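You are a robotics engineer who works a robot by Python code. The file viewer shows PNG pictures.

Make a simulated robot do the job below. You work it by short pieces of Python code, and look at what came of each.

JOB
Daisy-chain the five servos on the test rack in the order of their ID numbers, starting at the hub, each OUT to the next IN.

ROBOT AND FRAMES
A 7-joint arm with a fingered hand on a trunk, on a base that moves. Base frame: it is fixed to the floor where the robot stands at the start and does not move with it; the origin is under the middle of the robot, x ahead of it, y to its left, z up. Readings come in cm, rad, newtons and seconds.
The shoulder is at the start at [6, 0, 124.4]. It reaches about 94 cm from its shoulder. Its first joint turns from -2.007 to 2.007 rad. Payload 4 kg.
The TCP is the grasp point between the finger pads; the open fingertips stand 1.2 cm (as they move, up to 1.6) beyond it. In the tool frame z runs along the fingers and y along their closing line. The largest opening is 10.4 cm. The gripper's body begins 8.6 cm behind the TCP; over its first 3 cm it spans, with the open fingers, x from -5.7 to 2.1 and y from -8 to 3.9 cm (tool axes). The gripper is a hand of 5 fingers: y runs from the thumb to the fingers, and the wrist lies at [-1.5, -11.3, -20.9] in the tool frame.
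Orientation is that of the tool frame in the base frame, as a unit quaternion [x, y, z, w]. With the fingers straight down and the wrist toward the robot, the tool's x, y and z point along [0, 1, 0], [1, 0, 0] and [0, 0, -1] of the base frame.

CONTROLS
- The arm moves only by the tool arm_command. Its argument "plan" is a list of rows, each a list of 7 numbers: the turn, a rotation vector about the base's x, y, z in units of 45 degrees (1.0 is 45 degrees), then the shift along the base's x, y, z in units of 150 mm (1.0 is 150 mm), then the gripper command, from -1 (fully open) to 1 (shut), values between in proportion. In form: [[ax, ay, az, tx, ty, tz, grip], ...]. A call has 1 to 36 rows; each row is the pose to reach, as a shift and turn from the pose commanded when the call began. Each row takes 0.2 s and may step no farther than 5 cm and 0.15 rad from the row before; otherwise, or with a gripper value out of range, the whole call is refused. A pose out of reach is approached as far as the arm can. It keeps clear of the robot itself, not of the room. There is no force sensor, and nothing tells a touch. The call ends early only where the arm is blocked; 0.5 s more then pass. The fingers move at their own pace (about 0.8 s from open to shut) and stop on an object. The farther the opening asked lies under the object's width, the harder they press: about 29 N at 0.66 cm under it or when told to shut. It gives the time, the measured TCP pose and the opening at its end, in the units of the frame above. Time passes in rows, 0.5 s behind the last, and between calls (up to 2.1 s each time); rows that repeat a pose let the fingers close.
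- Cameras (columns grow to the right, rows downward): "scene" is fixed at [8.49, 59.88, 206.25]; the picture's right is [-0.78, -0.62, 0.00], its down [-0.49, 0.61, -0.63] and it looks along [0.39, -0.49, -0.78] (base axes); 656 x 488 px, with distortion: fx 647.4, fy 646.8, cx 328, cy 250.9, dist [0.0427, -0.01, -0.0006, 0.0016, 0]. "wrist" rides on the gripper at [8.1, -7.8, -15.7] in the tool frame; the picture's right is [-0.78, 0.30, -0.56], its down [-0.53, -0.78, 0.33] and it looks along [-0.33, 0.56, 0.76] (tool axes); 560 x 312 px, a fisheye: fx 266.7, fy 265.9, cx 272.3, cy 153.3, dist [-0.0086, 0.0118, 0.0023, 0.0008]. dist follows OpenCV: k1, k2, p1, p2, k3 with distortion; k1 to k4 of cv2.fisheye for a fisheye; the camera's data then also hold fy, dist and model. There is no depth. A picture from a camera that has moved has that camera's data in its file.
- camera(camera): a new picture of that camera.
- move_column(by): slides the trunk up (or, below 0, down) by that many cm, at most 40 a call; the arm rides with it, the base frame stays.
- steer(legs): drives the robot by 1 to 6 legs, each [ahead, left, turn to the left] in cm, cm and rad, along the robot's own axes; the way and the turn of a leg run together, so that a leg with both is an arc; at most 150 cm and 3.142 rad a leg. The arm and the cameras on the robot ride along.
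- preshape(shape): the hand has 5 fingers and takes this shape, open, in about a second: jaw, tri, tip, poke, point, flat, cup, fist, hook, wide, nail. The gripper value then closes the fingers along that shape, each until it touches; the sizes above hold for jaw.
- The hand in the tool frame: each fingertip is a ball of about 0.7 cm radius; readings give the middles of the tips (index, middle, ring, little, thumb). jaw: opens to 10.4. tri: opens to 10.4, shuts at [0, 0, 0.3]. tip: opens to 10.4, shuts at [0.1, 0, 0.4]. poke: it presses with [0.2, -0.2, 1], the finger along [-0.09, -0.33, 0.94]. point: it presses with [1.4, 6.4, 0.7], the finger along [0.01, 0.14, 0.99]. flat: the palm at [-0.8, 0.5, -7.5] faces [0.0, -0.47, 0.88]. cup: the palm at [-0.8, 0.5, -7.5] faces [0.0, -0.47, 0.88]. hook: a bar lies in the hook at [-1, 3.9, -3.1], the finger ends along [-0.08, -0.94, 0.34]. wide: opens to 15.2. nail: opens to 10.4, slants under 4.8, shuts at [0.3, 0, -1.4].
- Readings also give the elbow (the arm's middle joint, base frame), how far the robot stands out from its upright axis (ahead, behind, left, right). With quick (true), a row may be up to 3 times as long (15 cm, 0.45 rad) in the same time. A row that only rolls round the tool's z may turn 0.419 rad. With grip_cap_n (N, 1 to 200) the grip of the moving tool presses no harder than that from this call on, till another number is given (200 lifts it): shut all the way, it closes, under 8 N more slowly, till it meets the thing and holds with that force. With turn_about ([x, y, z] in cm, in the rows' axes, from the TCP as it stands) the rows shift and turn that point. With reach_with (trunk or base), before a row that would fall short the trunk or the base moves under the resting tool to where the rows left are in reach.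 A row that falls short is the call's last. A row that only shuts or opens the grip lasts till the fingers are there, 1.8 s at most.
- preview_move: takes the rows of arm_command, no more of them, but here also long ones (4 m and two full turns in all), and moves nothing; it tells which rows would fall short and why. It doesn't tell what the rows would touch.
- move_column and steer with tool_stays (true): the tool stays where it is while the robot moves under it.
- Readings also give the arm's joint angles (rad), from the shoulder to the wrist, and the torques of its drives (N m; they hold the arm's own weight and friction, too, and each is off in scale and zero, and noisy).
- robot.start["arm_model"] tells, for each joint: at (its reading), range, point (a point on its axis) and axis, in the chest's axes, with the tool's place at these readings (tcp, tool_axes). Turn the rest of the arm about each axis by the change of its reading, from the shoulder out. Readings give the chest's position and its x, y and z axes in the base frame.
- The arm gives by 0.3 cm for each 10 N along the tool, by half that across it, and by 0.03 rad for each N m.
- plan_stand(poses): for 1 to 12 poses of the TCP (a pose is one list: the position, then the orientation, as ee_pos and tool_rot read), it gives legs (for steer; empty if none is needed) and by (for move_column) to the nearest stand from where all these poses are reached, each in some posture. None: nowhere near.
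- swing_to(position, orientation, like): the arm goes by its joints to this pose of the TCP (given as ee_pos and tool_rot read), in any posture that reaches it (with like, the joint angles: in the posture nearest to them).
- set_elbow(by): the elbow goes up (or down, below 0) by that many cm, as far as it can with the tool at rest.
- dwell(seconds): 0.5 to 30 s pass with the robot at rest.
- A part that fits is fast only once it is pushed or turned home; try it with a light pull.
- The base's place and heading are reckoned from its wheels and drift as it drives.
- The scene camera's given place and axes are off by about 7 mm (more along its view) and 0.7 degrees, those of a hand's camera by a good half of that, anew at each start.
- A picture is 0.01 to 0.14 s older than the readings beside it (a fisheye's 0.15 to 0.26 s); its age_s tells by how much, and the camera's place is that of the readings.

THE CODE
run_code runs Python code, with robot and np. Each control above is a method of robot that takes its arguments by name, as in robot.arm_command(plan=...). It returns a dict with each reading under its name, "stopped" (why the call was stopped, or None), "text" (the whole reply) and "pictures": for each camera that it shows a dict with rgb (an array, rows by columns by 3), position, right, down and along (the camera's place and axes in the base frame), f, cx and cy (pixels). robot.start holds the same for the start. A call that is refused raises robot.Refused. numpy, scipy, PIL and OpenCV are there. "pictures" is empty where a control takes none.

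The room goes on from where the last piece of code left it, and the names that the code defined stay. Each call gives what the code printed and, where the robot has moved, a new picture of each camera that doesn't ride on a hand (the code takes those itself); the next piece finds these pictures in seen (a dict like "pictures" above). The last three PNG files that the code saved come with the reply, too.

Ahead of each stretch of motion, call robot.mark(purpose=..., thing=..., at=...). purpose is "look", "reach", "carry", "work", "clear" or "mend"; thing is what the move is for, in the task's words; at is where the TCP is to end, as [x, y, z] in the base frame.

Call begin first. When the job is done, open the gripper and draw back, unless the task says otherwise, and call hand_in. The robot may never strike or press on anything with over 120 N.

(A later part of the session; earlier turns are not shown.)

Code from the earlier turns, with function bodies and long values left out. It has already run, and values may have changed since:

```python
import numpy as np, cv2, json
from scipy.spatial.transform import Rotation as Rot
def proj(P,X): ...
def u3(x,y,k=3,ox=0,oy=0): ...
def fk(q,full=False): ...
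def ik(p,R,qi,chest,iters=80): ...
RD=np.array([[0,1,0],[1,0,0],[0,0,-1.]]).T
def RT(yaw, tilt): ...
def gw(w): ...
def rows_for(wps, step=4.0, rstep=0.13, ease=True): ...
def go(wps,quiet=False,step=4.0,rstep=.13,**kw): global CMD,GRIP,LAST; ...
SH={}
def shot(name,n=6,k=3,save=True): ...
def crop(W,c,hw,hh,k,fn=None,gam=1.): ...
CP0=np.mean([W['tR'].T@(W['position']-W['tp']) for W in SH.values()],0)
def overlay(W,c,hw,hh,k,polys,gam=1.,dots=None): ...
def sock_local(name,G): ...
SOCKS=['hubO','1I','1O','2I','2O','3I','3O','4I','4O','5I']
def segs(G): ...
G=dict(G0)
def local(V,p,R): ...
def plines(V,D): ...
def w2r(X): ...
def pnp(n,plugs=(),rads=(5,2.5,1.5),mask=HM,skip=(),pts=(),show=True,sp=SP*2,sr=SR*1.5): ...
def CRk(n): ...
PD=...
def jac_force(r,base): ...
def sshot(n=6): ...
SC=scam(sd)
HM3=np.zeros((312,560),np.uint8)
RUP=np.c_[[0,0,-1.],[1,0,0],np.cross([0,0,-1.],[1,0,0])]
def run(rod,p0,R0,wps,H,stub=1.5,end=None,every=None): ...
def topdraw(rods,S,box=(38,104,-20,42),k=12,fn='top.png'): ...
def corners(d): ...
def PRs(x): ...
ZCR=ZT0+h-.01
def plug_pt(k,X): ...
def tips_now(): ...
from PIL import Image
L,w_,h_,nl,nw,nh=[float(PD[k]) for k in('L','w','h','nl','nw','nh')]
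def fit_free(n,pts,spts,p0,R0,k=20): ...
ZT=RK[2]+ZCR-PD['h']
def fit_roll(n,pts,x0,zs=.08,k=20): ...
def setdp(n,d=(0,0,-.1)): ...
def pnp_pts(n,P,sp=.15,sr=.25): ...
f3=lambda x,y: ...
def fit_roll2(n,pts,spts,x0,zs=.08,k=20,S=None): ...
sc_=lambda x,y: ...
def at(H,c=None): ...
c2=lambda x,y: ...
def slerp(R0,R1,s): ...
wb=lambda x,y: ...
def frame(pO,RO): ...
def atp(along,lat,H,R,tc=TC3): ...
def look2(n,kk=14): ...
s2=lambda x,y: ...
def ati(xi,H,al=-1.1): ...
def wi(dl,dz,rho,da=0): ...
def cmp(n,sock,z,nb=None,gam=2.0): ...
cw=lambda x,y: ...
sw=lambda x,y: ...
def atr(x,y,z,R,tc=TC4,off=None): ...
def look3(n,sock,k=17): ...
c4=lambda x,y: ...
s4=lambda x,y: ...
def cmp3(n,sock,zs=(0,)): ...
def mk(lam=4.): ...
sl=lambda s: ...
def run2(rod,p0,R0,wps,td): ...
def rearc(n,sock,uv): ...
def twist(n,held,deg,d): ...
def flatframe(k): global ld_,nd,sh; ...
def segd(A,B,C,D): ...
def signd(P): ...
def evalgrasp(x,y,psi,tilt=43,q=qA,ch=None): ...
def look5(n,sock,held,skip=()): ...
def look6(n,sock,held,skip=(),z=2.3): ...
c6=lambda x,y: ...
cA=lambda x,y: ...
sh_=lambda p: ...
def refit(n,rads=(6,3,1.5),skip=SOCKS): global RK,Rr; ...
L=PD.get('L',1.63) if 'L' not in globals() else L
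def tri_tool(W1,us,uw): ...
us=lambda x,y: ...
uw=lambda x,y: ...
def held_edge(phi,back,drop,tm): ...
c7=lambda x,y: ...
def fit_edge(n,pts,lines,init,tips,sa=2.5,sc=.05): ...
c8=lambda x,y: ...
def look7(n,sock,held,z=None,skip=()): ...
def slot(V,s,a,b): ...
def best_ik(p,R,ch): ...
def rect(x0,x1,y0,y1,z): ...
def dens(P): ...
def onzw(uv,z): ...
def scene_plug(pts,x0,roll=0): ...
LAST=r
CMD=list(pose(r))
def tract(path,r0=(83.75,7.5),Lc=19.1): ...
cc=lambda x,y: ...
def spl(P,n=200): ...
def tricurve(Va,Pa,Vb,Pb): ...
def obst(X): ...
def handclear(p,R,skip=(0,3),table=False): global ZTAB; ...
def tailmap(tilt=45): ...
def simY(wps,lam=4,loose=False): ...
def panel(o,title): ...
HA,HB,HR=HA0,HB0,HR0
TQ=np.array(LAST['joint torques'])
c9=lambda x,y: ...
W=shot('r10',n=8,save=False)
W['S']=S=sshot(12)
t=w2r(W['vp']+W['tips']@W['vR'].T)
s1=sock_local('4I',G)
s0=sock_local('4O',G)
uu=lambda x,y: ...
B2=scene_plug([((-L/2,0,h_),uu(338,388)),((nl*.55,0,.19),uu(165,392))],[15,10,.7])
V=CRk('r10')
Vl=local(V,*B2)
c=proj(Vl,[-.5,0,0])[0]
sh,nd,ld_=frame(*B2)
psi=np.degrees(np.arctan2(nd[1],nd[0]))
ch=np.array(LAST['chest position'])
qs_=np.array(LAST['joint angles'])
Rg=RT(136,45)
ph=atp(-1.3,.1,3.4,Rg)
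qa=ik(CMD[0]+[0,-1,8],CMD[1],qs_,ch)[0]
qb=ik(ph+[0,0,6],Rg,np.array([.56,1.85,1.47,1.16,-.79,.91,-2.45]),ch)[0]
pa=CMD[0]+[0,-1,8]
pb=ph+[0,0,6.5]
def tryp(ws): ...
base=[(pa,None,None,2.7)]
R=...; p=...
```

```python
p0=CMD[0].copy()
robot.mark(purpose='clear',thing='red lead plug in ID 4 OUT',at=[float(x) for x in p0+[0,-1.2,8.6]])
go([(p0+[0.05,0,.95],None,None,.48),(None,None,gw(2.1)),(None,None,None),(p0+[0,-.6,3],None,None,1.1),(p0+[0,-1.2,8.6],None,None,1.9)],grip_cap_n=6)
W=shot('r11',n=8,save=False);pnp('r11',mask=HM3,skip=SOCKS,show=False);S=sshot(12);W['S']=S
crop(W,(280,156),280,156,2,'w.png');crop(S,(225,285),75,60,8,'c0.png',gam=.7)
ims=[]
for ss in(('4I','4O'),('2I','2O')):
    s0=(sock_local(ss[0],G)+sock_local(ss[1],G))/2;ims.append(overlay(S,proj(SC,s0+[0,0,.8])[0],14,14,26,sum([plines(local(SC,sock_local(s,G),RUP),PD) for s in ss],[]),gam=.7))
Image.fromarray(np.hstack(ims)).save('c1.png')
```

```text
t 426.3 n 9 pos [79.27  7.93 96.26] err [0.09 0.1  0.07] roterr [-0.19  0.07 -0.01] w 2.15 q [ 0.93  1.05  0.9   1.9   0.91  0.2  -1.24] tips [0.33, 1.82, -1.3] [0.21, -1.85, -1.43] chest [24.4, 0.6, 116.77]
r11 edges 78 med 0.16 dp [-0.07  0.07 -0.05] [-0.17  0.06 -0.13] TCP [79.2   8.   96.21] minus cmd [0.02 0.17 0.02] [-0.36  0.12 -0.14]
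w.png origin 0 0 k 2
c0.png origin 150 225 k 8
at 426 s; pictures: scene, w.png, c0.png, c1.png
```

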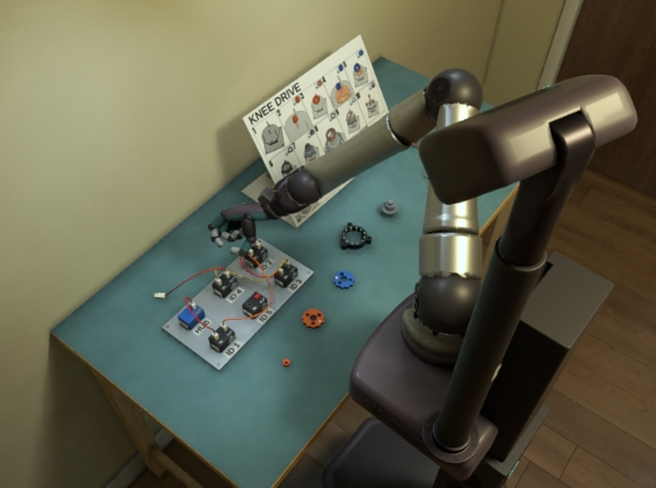

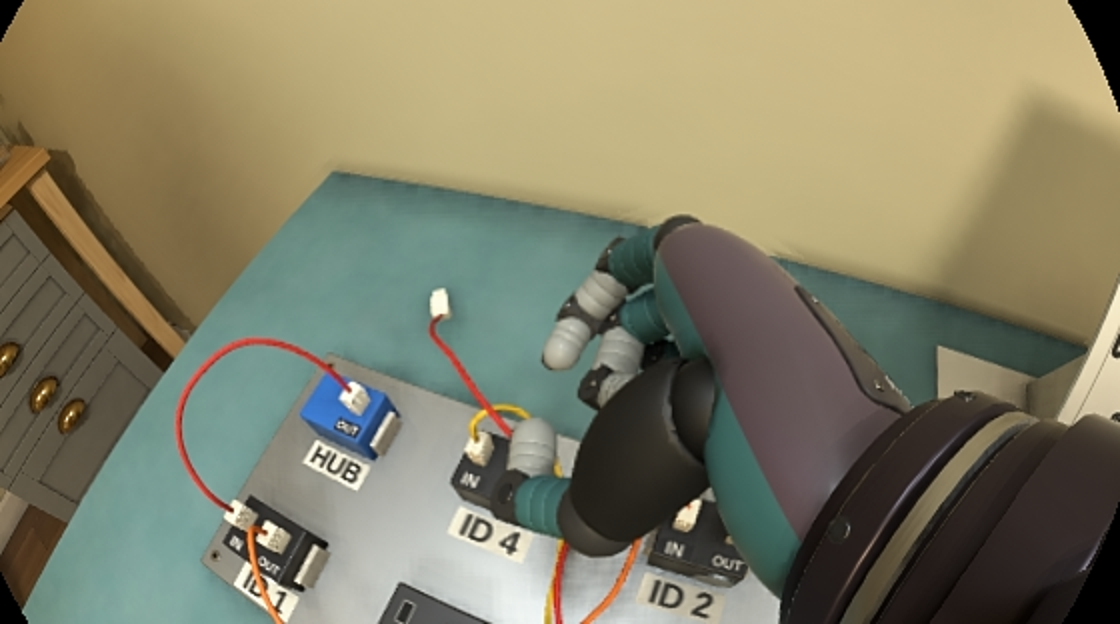

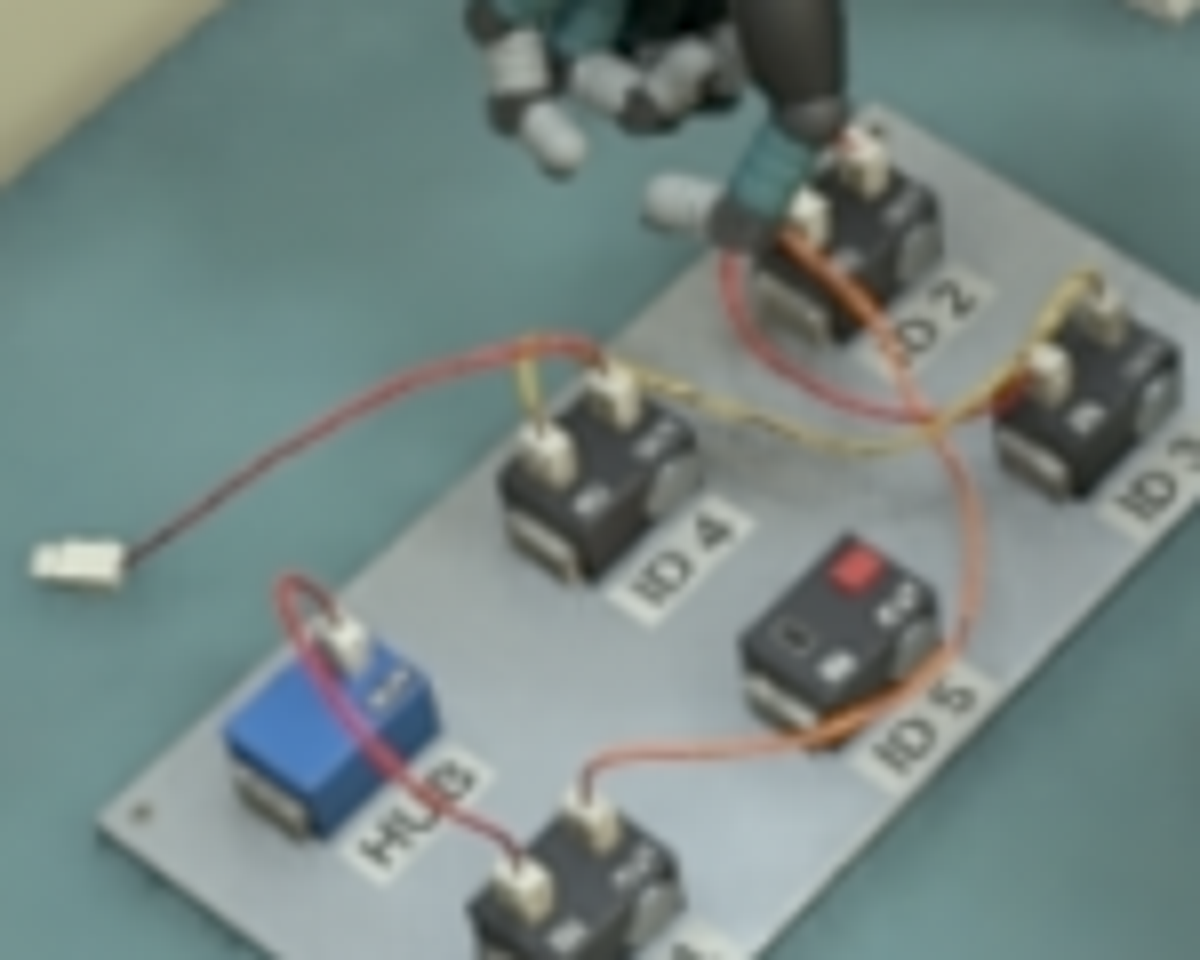

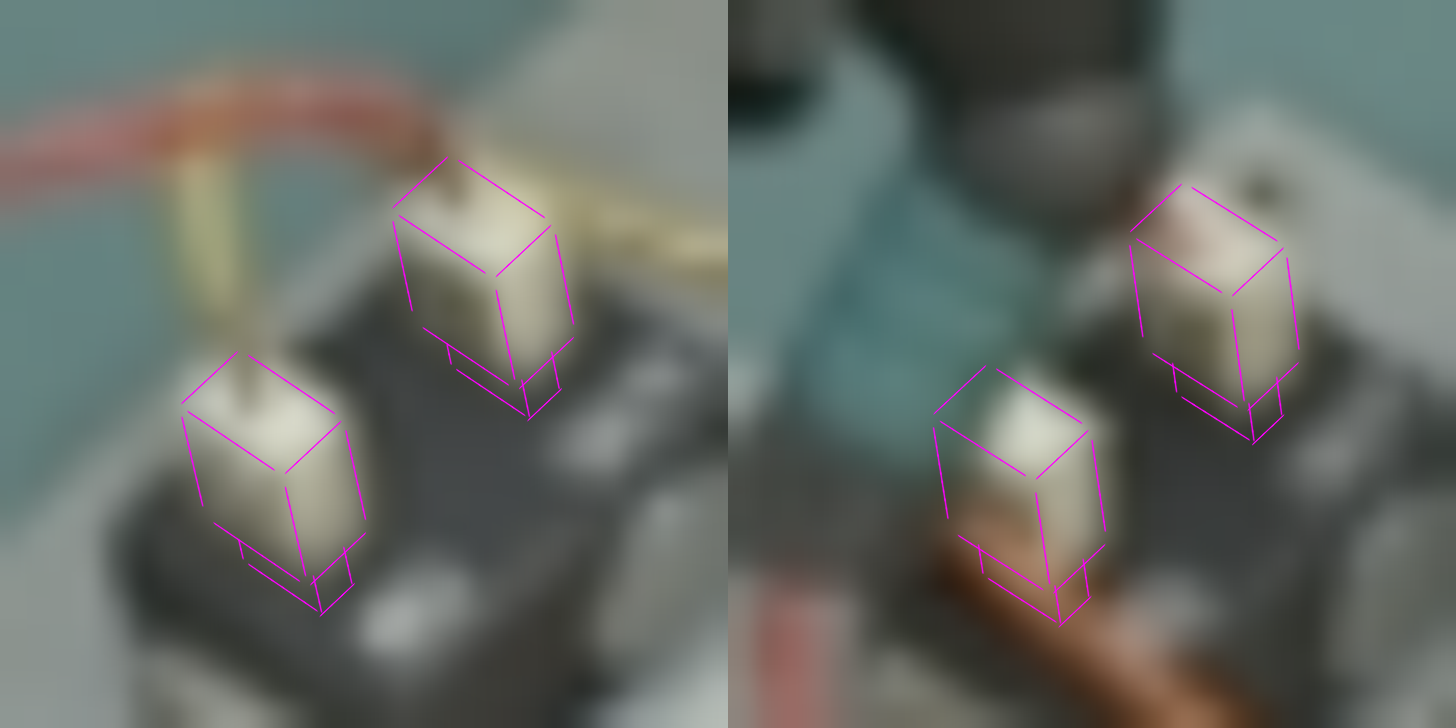

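```python
R0=CMD[1].copy();pa=CMD[0].copy();Rg=RT(135,45);ph=atp(-1.3,.1,3.5,Rg);pb=ph+[0,0,6.0]
wL=[(pa+(pb-pa)*.33+[0,0,1.3],slerp(R0,Rg,.33),None),(pa+(pb-pa)*.67+[0,0,1.3],slerp(R0,Rg,.67),None),(pb,Rg,None),(ph+[0,0,1.6],Rg,None,2.2),(ph,Rg,None,.8)]
rows,_,_,_=rows_for(wL,rstep=.14);t=robot.preview_move(plan=rows)['text'].split('fingertips')[0];print(len(rows),t)
if t.startswith('every row'):
    robot.mark(purpose='reach',thing='free plug of the last red lead',at=[float(x) for x in ph-[0,0,3]])
    go(wL,rstep=.14)
    TQ=np.array(LAST['joint torques'])
    W=shot('s1',n=8,save=False);setdp('s1',(0,0,0));S=sshot(10);W['S']=S
    V=CRk('s1');Vl=local(V,*B2);c=proj(Vl,[-.5,0,0])[0];print(c)
    Image.fromarray(np.hstack([np.array(crop(W,c,20,20,20,gam=1.1)),overlay(W,c,20,20,20,plines(Vl,PD),gam=.8)])).save('c1.png')
    ls=[(proj(V,np.linspace(a_,b_,12)),(0,255,255)) for a_,b_,t_,_,_ in segs(G) if (np.linspace(a_,b_,12)-V['position']).dot(V['along']).min()>1]
    Image.fromarray(overlay(W,(280,156),280,156,3,ls)).save('w.png');crop(S,(215,270),75,60,8,'c0.png',gam=.7)
```

```text
23 every row is in reach

t 431.3 n 23 pos [88.86 21.38 87.83] err [0.   0.05 0.01] roterr [ 0.06 -0.05  0.08] w 2.15 q [ 0.46  1.51  1.05  1.16 -0.14  0.85 -2.7 ] tips [0.33, 1.82, -1.3] [0.21, -1.85, -1.43] chest [24.48, 0.63, 116.94]
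[232.64 196.58]
c0.png origin 140 210 k 8
at 431 s; pictures: scene, c1.png, w.png, c0.png
```

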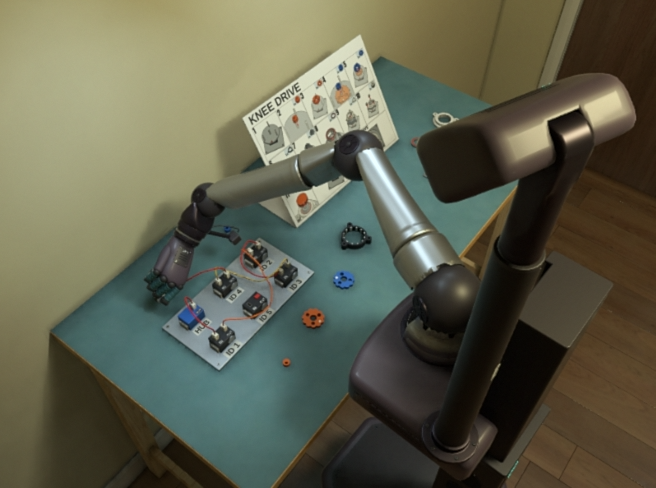

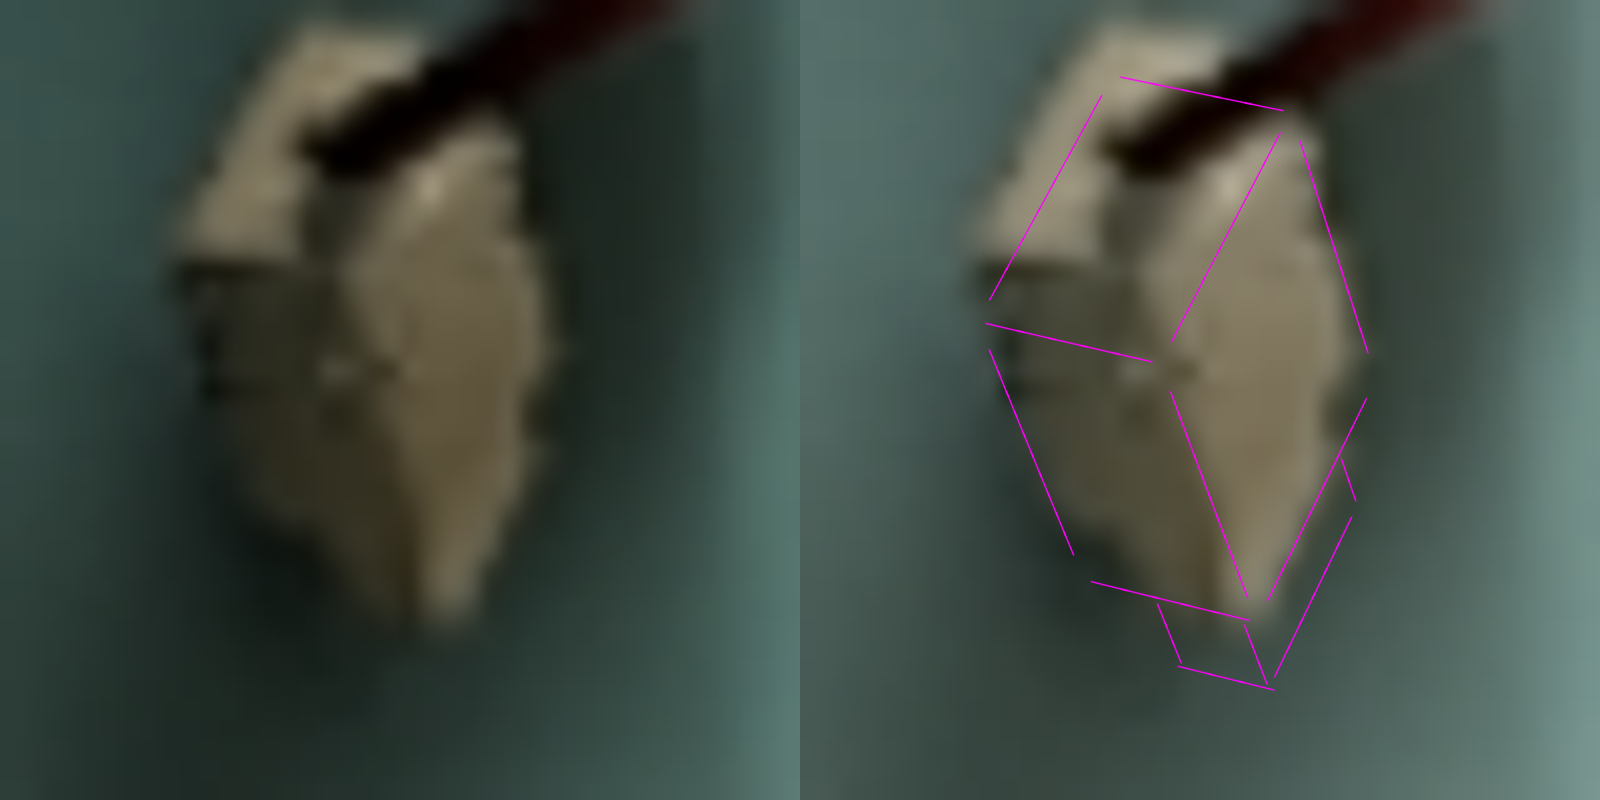

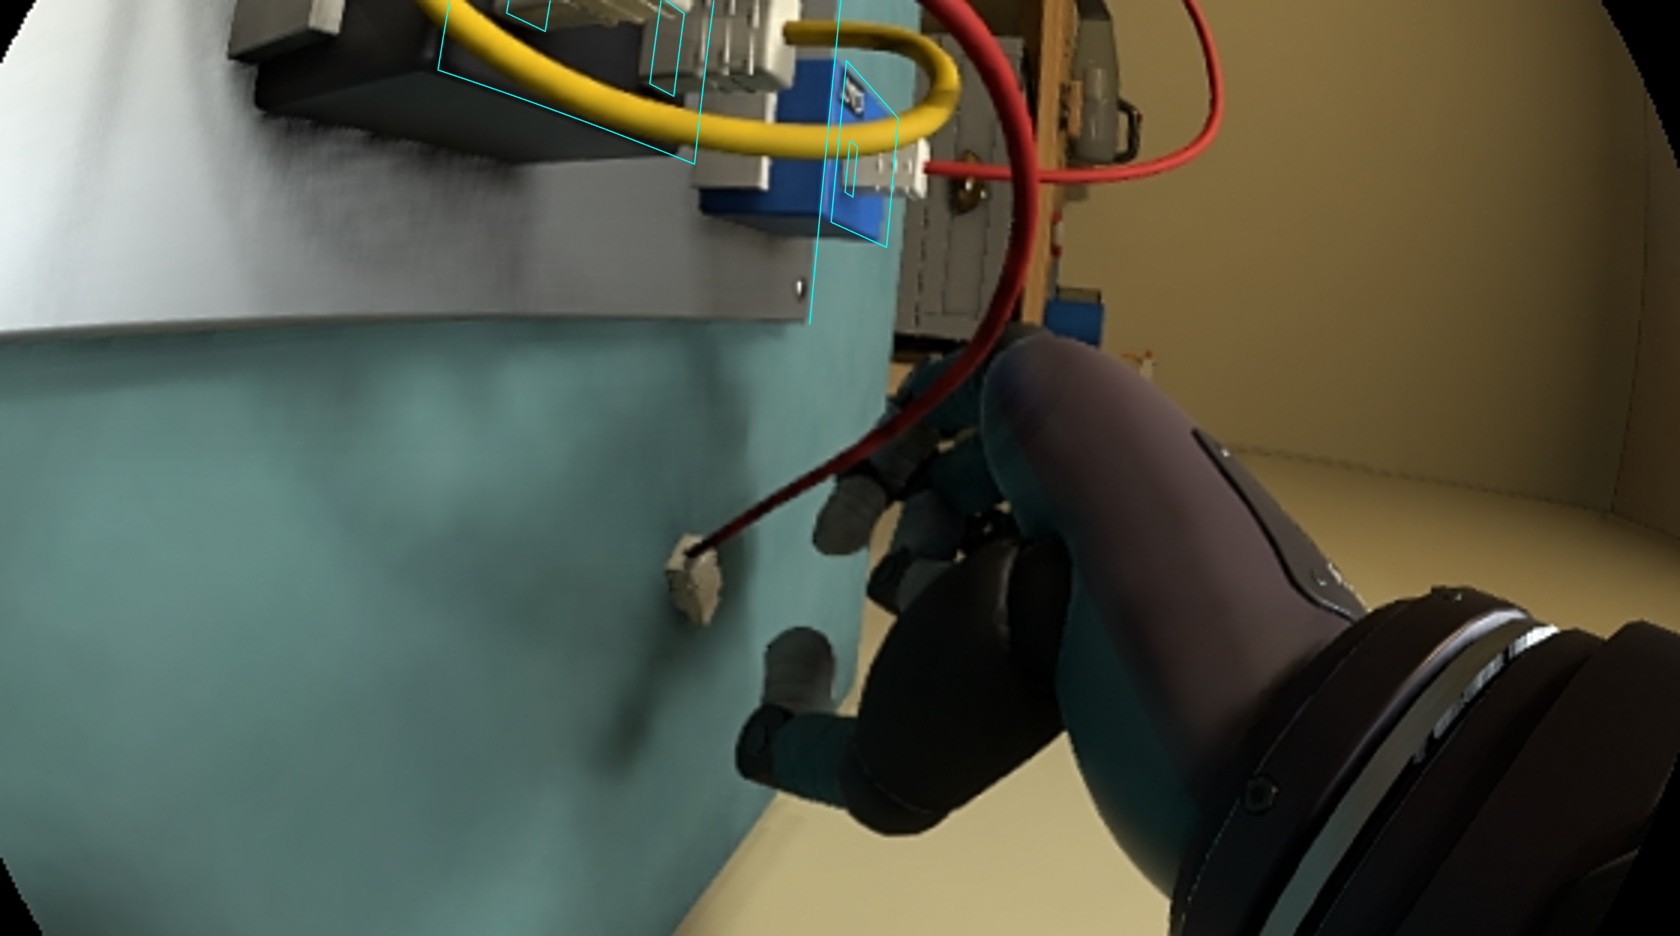

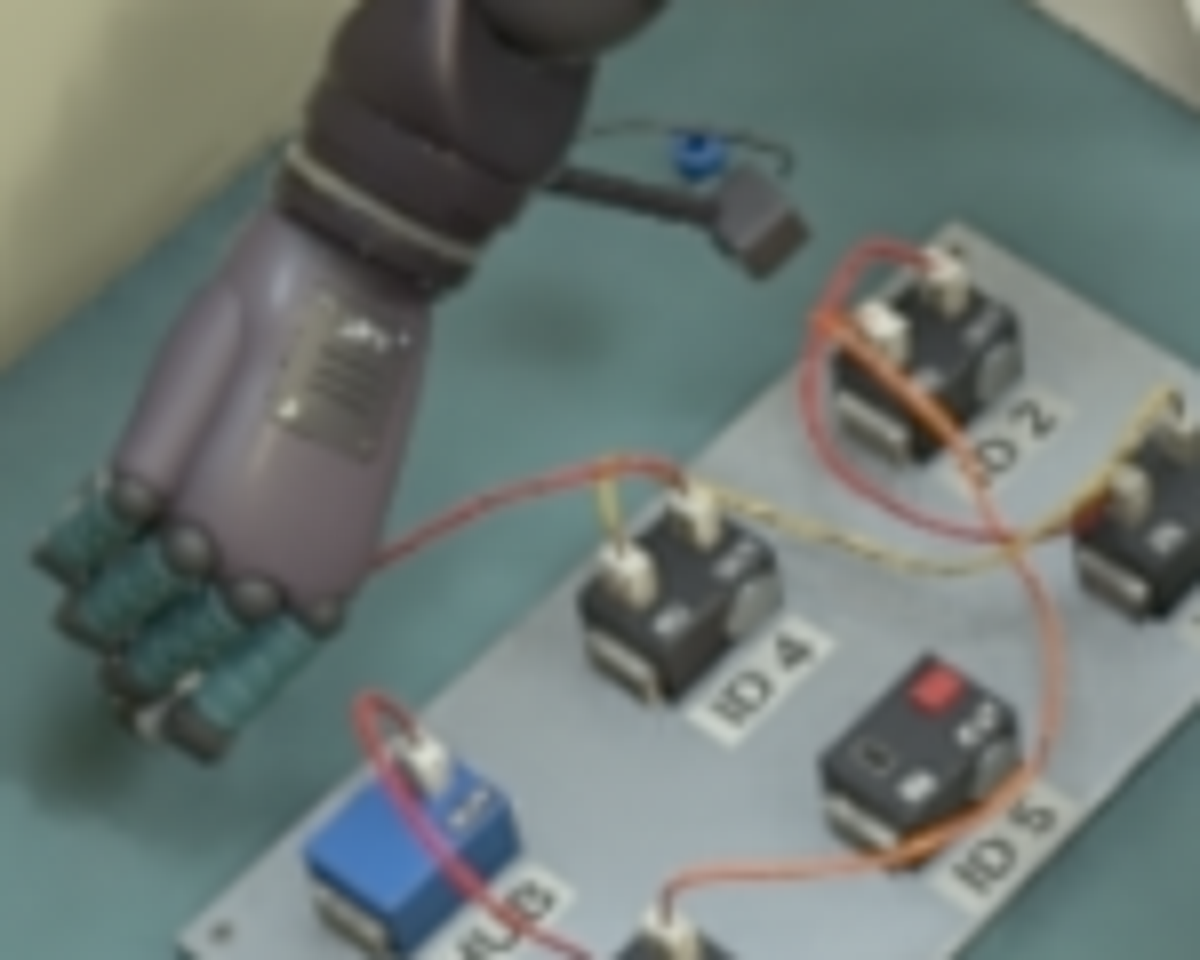

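```python
L=PD['L'] if 'L' in PD else 1.63
print(PD)
cc=lambda x,y:u3(x,y,20,213,177)
pts=[((-L,w_,-h_),cc(305,25)),((-L,-w_,-h_),cc(170,258)),((-L,-w_,h_),cc(340,280)),((0,w_,h_),cc(552,335)),((0,-w_,-h_),cc(265,515)),((nl,-.46,.19),cc(455,632)),((nl,.46,.19),cc(540,455))]
pO,RO=fit_roll2('s1',pts,[],[B2[0][0],B2[0][1],np.arctan2(B2[1][1,0],B2[1][0,0]),ZCR,0,0],zs=.05)
crop(SH['s1'],(235,199),22,22,20,'c0.png',gam=.8)
crop(SH['s1'],(260,156),140,156,3,'c2.png',gam=.8)
```

```text
{'L': 1.63, 'w': 0.6, 'h': 0.37, 'nl': np.float64(0.7315843496844958), 'nw': 0.46, 'nh': np.float64(0.18797225750237115)}
res [-0.7  0.  -0.3 -1.4 -0.7 -0.7  0.6  1.2  1.  -0.9  0.1  0.8 -0.4  0.7  0.2  0.4] world [88.95 21.08 85.39] psi 35.94619783990414 pitch roll [ 0.03 -0.  ]
tips in plug [-1.33  1.91  3.12 -0.75 -1.72  3.3 ] | along, lateral, height [-1.33  1.91  3.45 -0.75 -1.72  3.63]
c0.png origin 213 177 k 20
c2.png origin 120 0 k 3
at 431 s; pictures: c1.png, c0.png, c2.png
```

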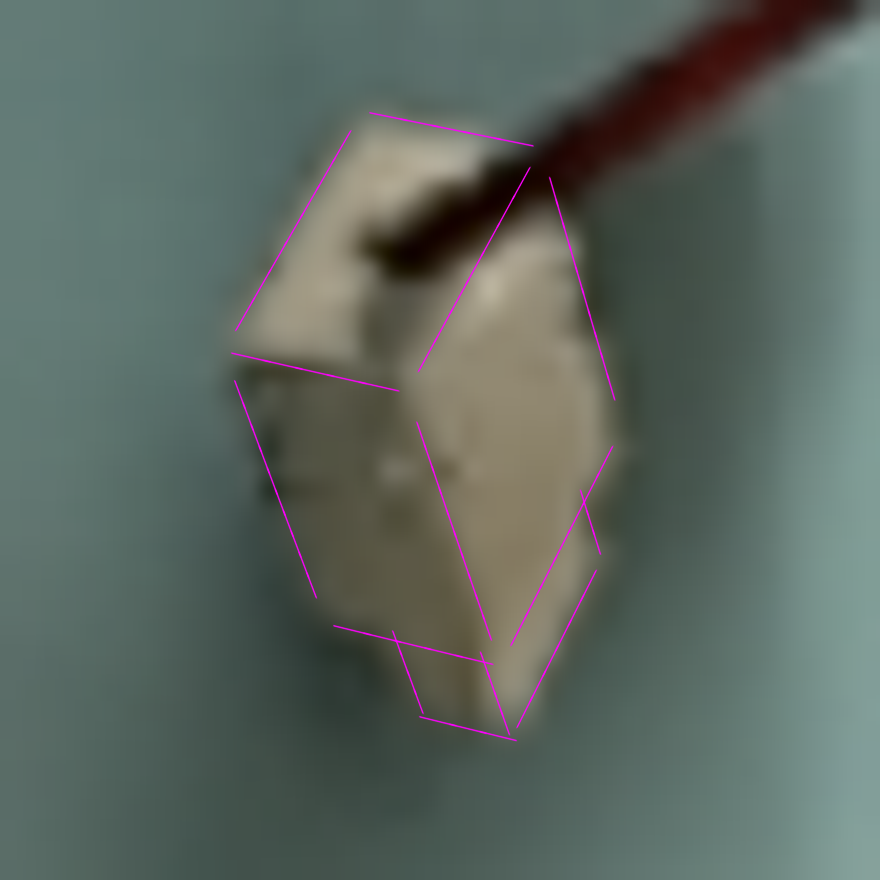

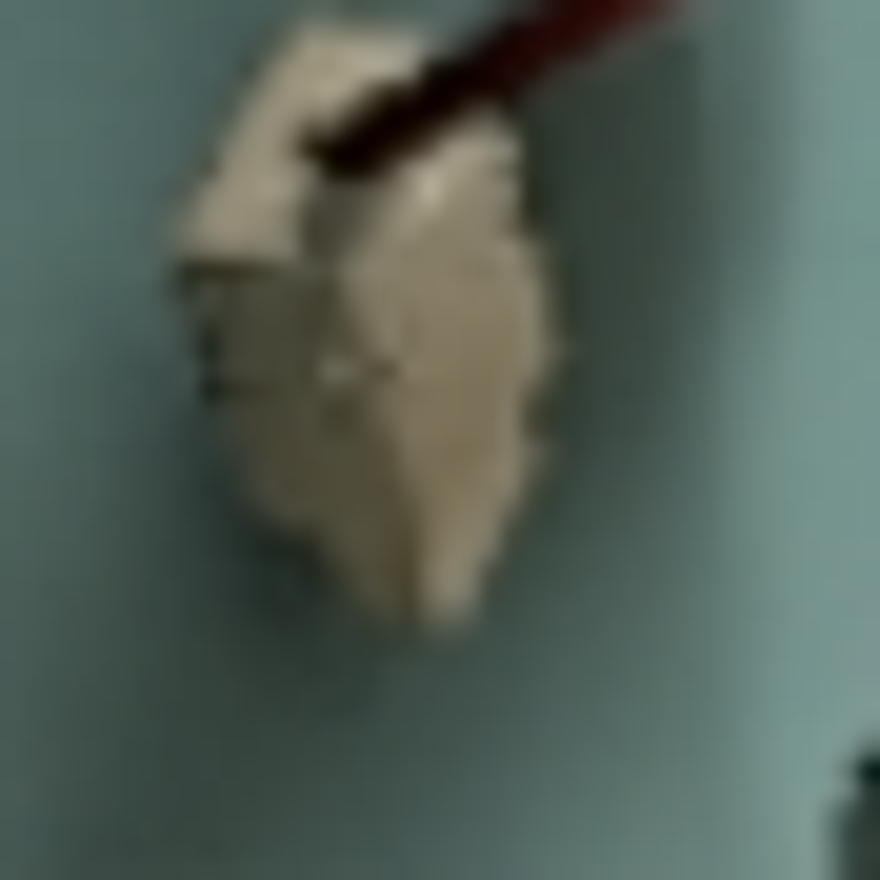

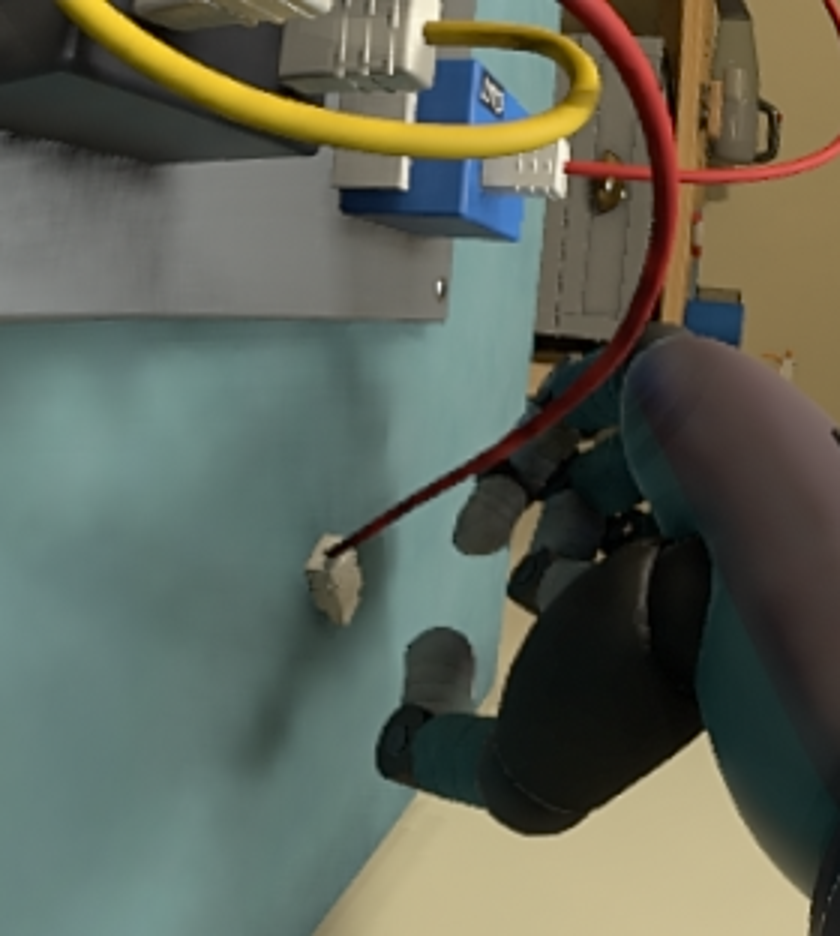

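```python
o,nd,l=frame(pO,RO)
print(nd,l)
go([(CMD[0]-.26*nd+.03*l+[0,0,-2.0],None,None,.7)],grip_cap_n=6)
print('F',jac_force(LAST,TQ))
W=shot('s2',n=8,save=False);pnp('s2',mask=HM3,skip=SOCKS,show=False)
Vl=local(CRk('s2'),pO,RO);c=proj(Vl,[-.5,0,0])[0];print(c)
crop(W,c,22,22,20,'c0.png',gam=.8)
Image.fromarray(overlay(W,c,22,22,20,plines(Vl,PD),gam=.7)).save('c1.png')
crop(W,(260,156),140,156,3,'c2.png',gam=.8)
```

```text
[ 0.81  0.59 -0.  ] [-0.59  0.81  0.  ]
t 432.5 n 3 pos [88.72 21.14 85.96] err [ 0.09 -0.06  0.14] roterr [ 0.06 -0.05  0.08] w 2.15 q [ 0.46  1.55  1.04  1.15 -0.15  0.84 -2.73] tips [0.33, 1.82, -1.3] [0.21, -1.85, -1.43] chest [24.48, 0.62, 116.94]
F [-0.37 -0.65  0.44]
s2 edges 42 med 0.11 dp [ 0.    0.07 -0.12] [-0.16 -0.03 -0.07] TCP [88.72 21.21 85.84] minus cmd [0.09 0.01 0.02] [-0.1  -0.08  0.01]
[257.05 200.24]
c0.png origin 235 178 k 20
c2.png origin 120 0 k 3
at 433 s; pictures: scene, c0.png, c1.png, c2.png
```

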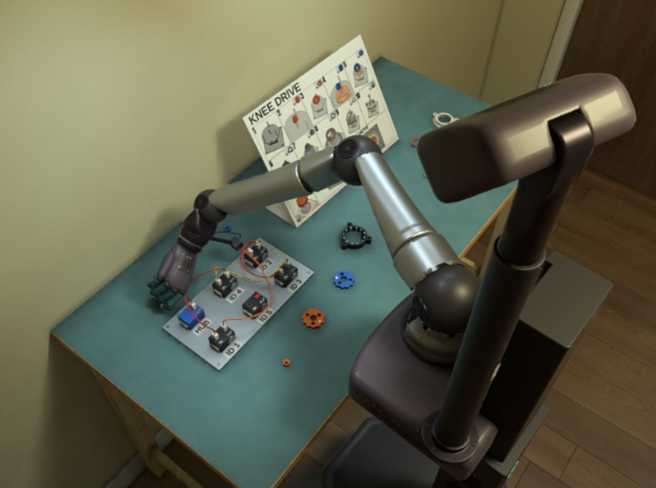

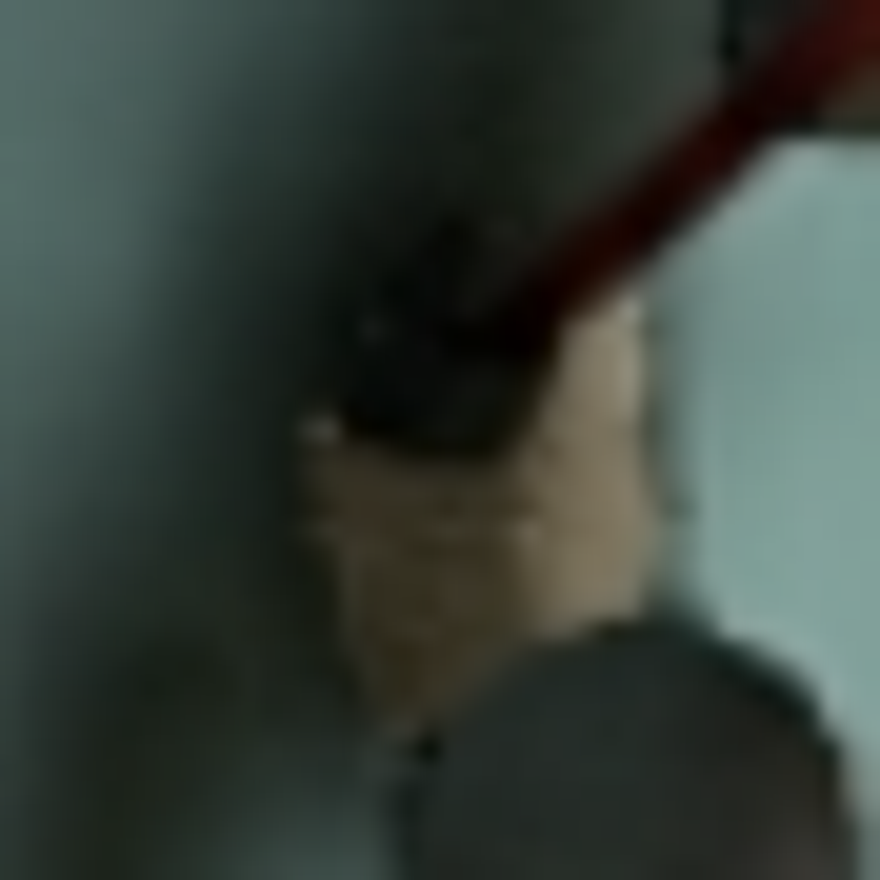

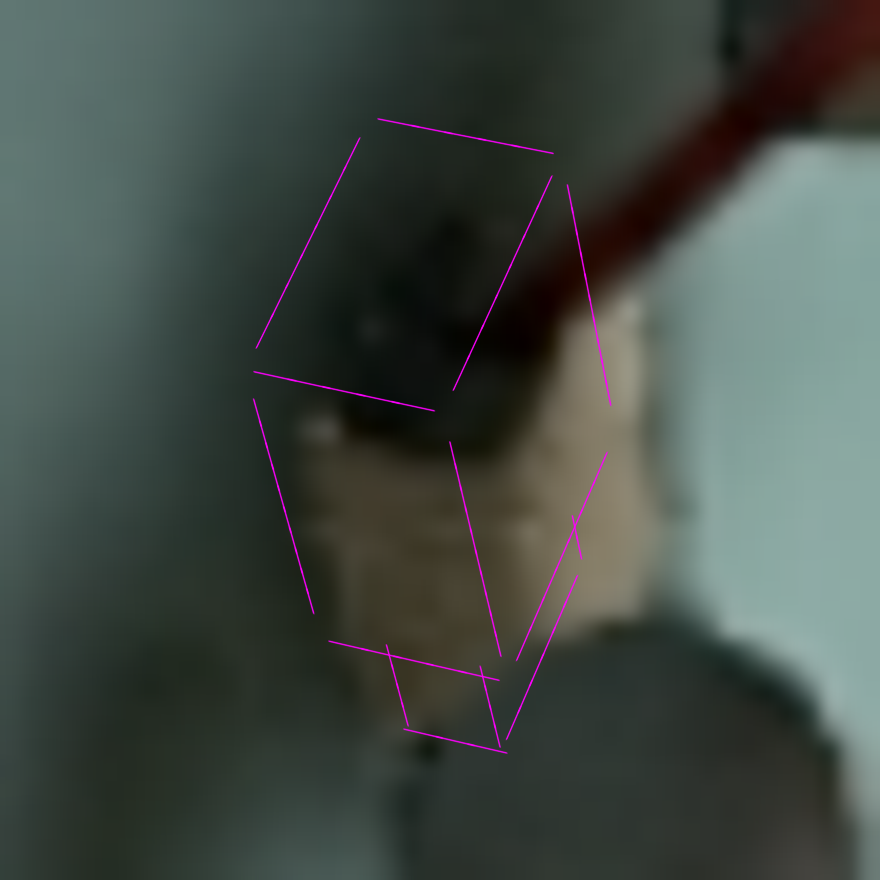

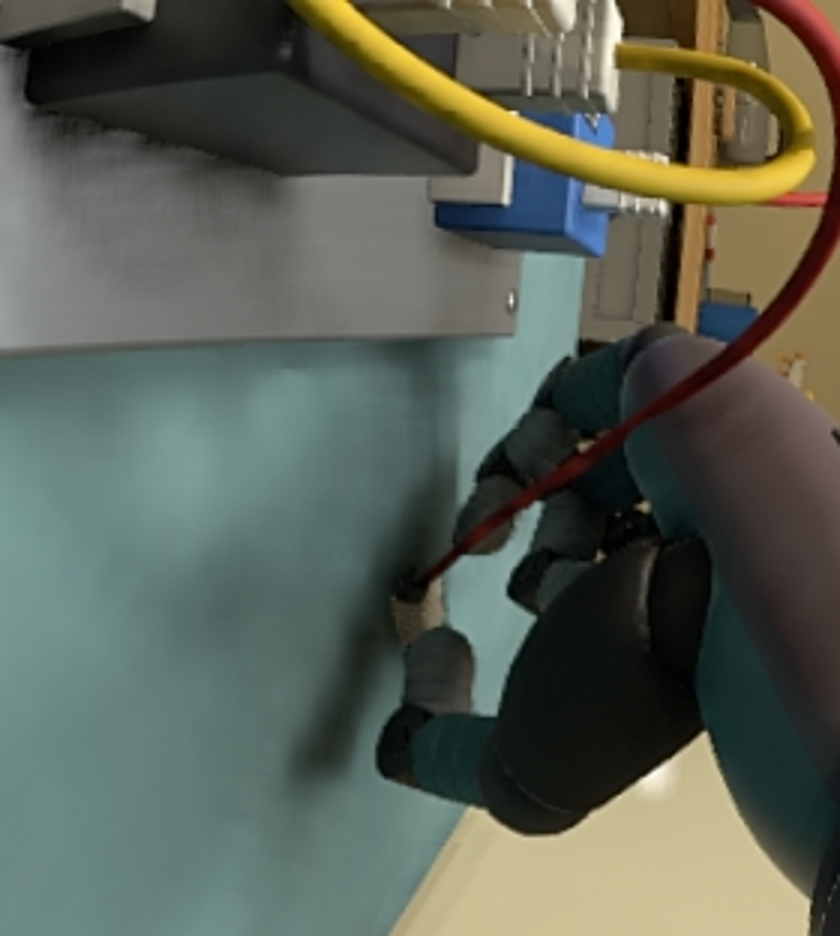

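```python
W=shot('s2',n=20,save=False);pnp('s2',mask=HM3,skip=SOCKS,show=False)
a=np.array(crop(W,(257,200),22,22,20,gam=1.)).astype(float)
Image.fromarray((np.clip((a-5)/90,0,1)**.6*255).astype(np.uint8)).save('c0.png')
S=sshot(14)
crop(S,proj(SC,pO)[0],24,24,16,'c2.png',gam=.7)
print(handclear(CMD[0]+[0,0,-1],CMD[1]).round(1))
```

```text
s2 edges 43 med 0.15 dp [ 0.    0.06 -0.12] [-0.18 -0.01 -0.08] TCP [88.72 21.2  85.84] minus cmd [ 0.09 -0.    0.02] [-0.11 -0.06  0.01]
c2.png origin 134 272 k 16
[9.  0.8 0.6 9.  6.9 5.2 4.8 3.4 2.9 6.4 4.9 4.3 7.5 6.5 6.  1.5 3.2 5.3 5.  1.1]
at 433 s; pictures: c0.png, c2.png
```

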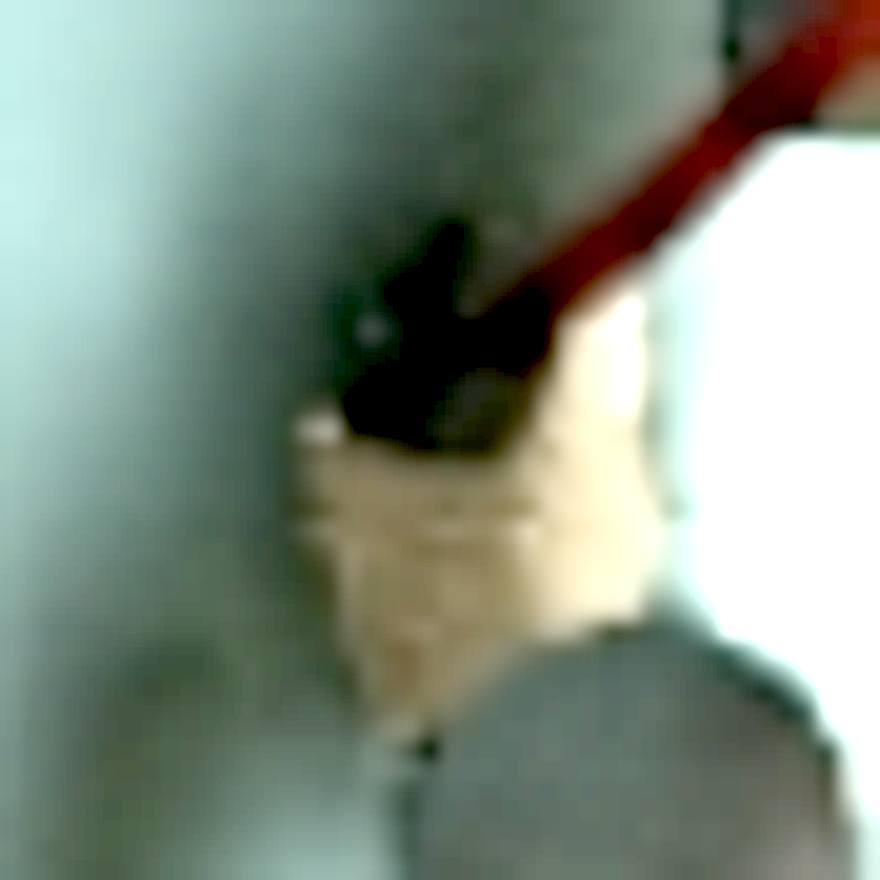

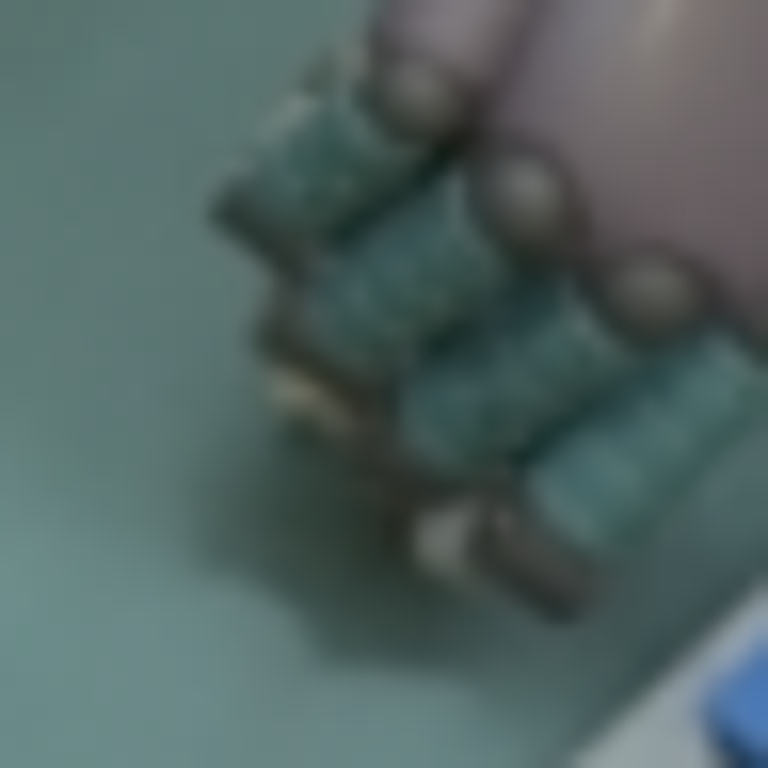

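```python
cc=lambda x,y:u3(x,y,20,235,178)
pts=[((-L,-w_,-h_),cc(305,420)),((-L,-w_,h_),cc(505,465)),((-L,w_,h_),cc(622,268)),((0,w_,h_),cc(662,540)),((0,-w_,-h_),cc(360,700))]
p2,R2=fit_roll2('s2',pts,[],[pO[0],pO[1],np.arctan2(RO[1,0],RO[0,0]),ZCR,0,0],zs=.05)
p3,R3=fit_roll2('s2',pts,[],[pO[0],pO[1],np.arctan2(RO[1,0],RO[0,0]),ZCR,0,0],zs=.3)
```

```text
res [-0.6  0.2  0.5  0.1 -0.8  0.8  1.  -2.  -0.   0.1 -0.2  1.1] world [89.46 21.53 85.44] psi 30.048850917643257 pitch roll [0.7  3.52]
tips in plug [-2.4   1.6   0.96 -1.46 -1.92  1.37] | along, lateral, height [-2.39  1.54  1.46 -1.45 -2.    1.64]
res [-0.8  0.1  0.9  0.  -1.1  0.6  0.5 -1.2 -0.4  0.2  0.2  0.4] world [89.68 22.13 85.23] psi 29.549533220835027 pitch roll [0.37 4.01]
tips in plug [-2.9   1.2   1.19 -1.93 -2.31  1.63] | along, lateral, height [-2.89  1.12  1.46 -1.92 -2.42  1.64]
at 433 s; pictures: c1.png
```

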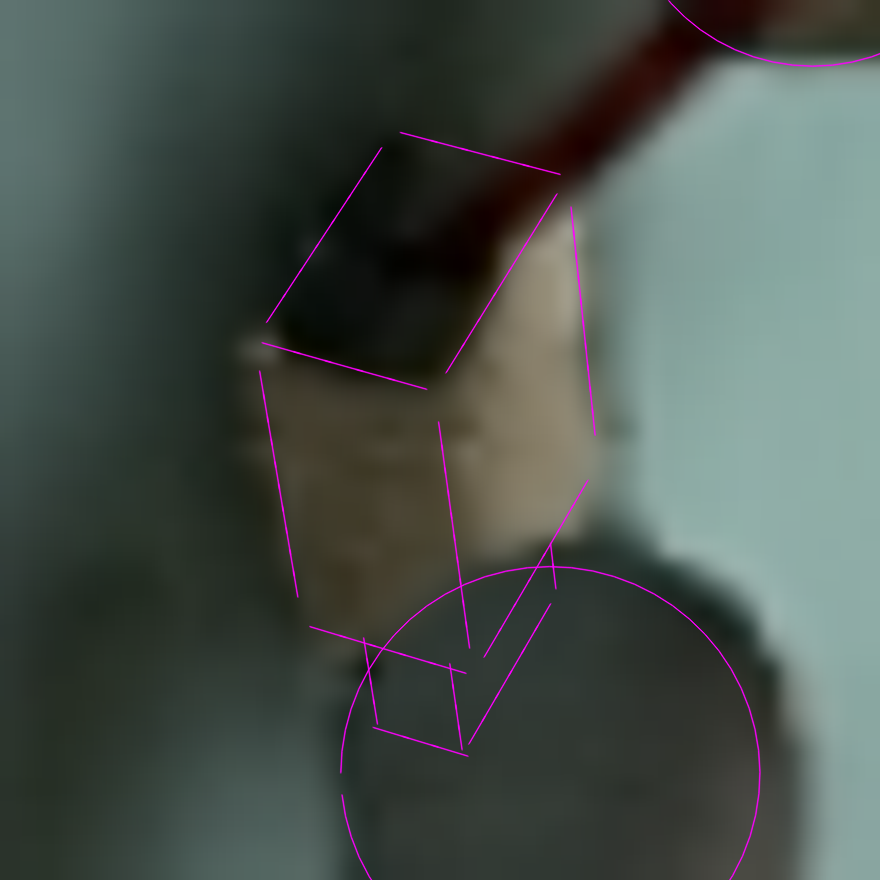

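```python
print(np.c_[HA,HB,HR][[1,2,15,19]])
o,nd,l=frame(p2,R2)
W=SH['s2'];tm=W['tips'][[0,4]].mean(0)
def gp(yaw,al,lat,h,tilt=45):
    R=RT(yaw,tilt);t=o+al*nd+lat*l;t[2]=ZT+h
    return t-R@tm,R
for yw in (135,131,128,125,122):
  for tl in (45,41):
    p,R=gp(yw,-1.0,.12,.55,tl);d=handclear(p,R)
    print(yw,tl,p,d[[1,2,15,16,19]].round(2),d.min().round(2))
print(CMD[0],W['vp'])
Vs=local(SC,p2,R2)
a=overlay(S,proj(SC,p2)[0],14,14,28,plines(Vs,PD),gam=.6);b=overlay(S,proj(SC,p2)[0],14,14,28,plines(local(SC,p3,R3),PD),gam=.6)
Image.fromarray(np.hstack([a,b])).save('c1.png')
```

```text
[[  0.5    3.1   -1.9    0.8    4.5   -4.     0.85]
 [  0.8    4.5   -4.     1.1    2.95  -8.2    1.05]
 [  0.7    2.3   -8.6    0.7   -5.   -13.     1.5 ]
 [  8.1   -7.8  -15.7    7.5   -8.6  -17.     1.7 ]]
135 45 [89.34 21.96 84.84] [1.38 1.18 2.11 3.9  2.04] 1.18
135 41 [89.3  21.92 84.76] [1.54 1.34 2.52 4.32 2.89] 1.34
131 45 [89.4  21.9  84.84] [1.5  1.3  2.   3.88 1.78] 1.3
131 41 [89.35 21.87 84.76] [1.65 1.45 2.43 4.33 2.44] 1.45
128 45 [89.43 21.86 84.84] [1.59 1.39 1.94 3.88 1.35] 1.35
128 41 [89.39 21.82 84.76] [1.75 1.55 2.37 4.36 1.83] 1.55
125 45 [89.47 21.81 84.84] [1.71 1.51 1.89 3.91 0.93] 0.93
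125 41 [89.42 21.78 84.76] [1.86 1.66 2.33 4.4  1.17] 1.17
122 45 [89.51 21.76 84.84] [1.83 1.61 1.85 3.96 0.54] 0.54
122 41 [89.46 21.73 84.76] [1.99 1.79 2.3  4.46 0.64] 0.64
[88.63 21.2  85.82] [88.72 21.2  85.84]
at 433 s; pictures: c1.png
```

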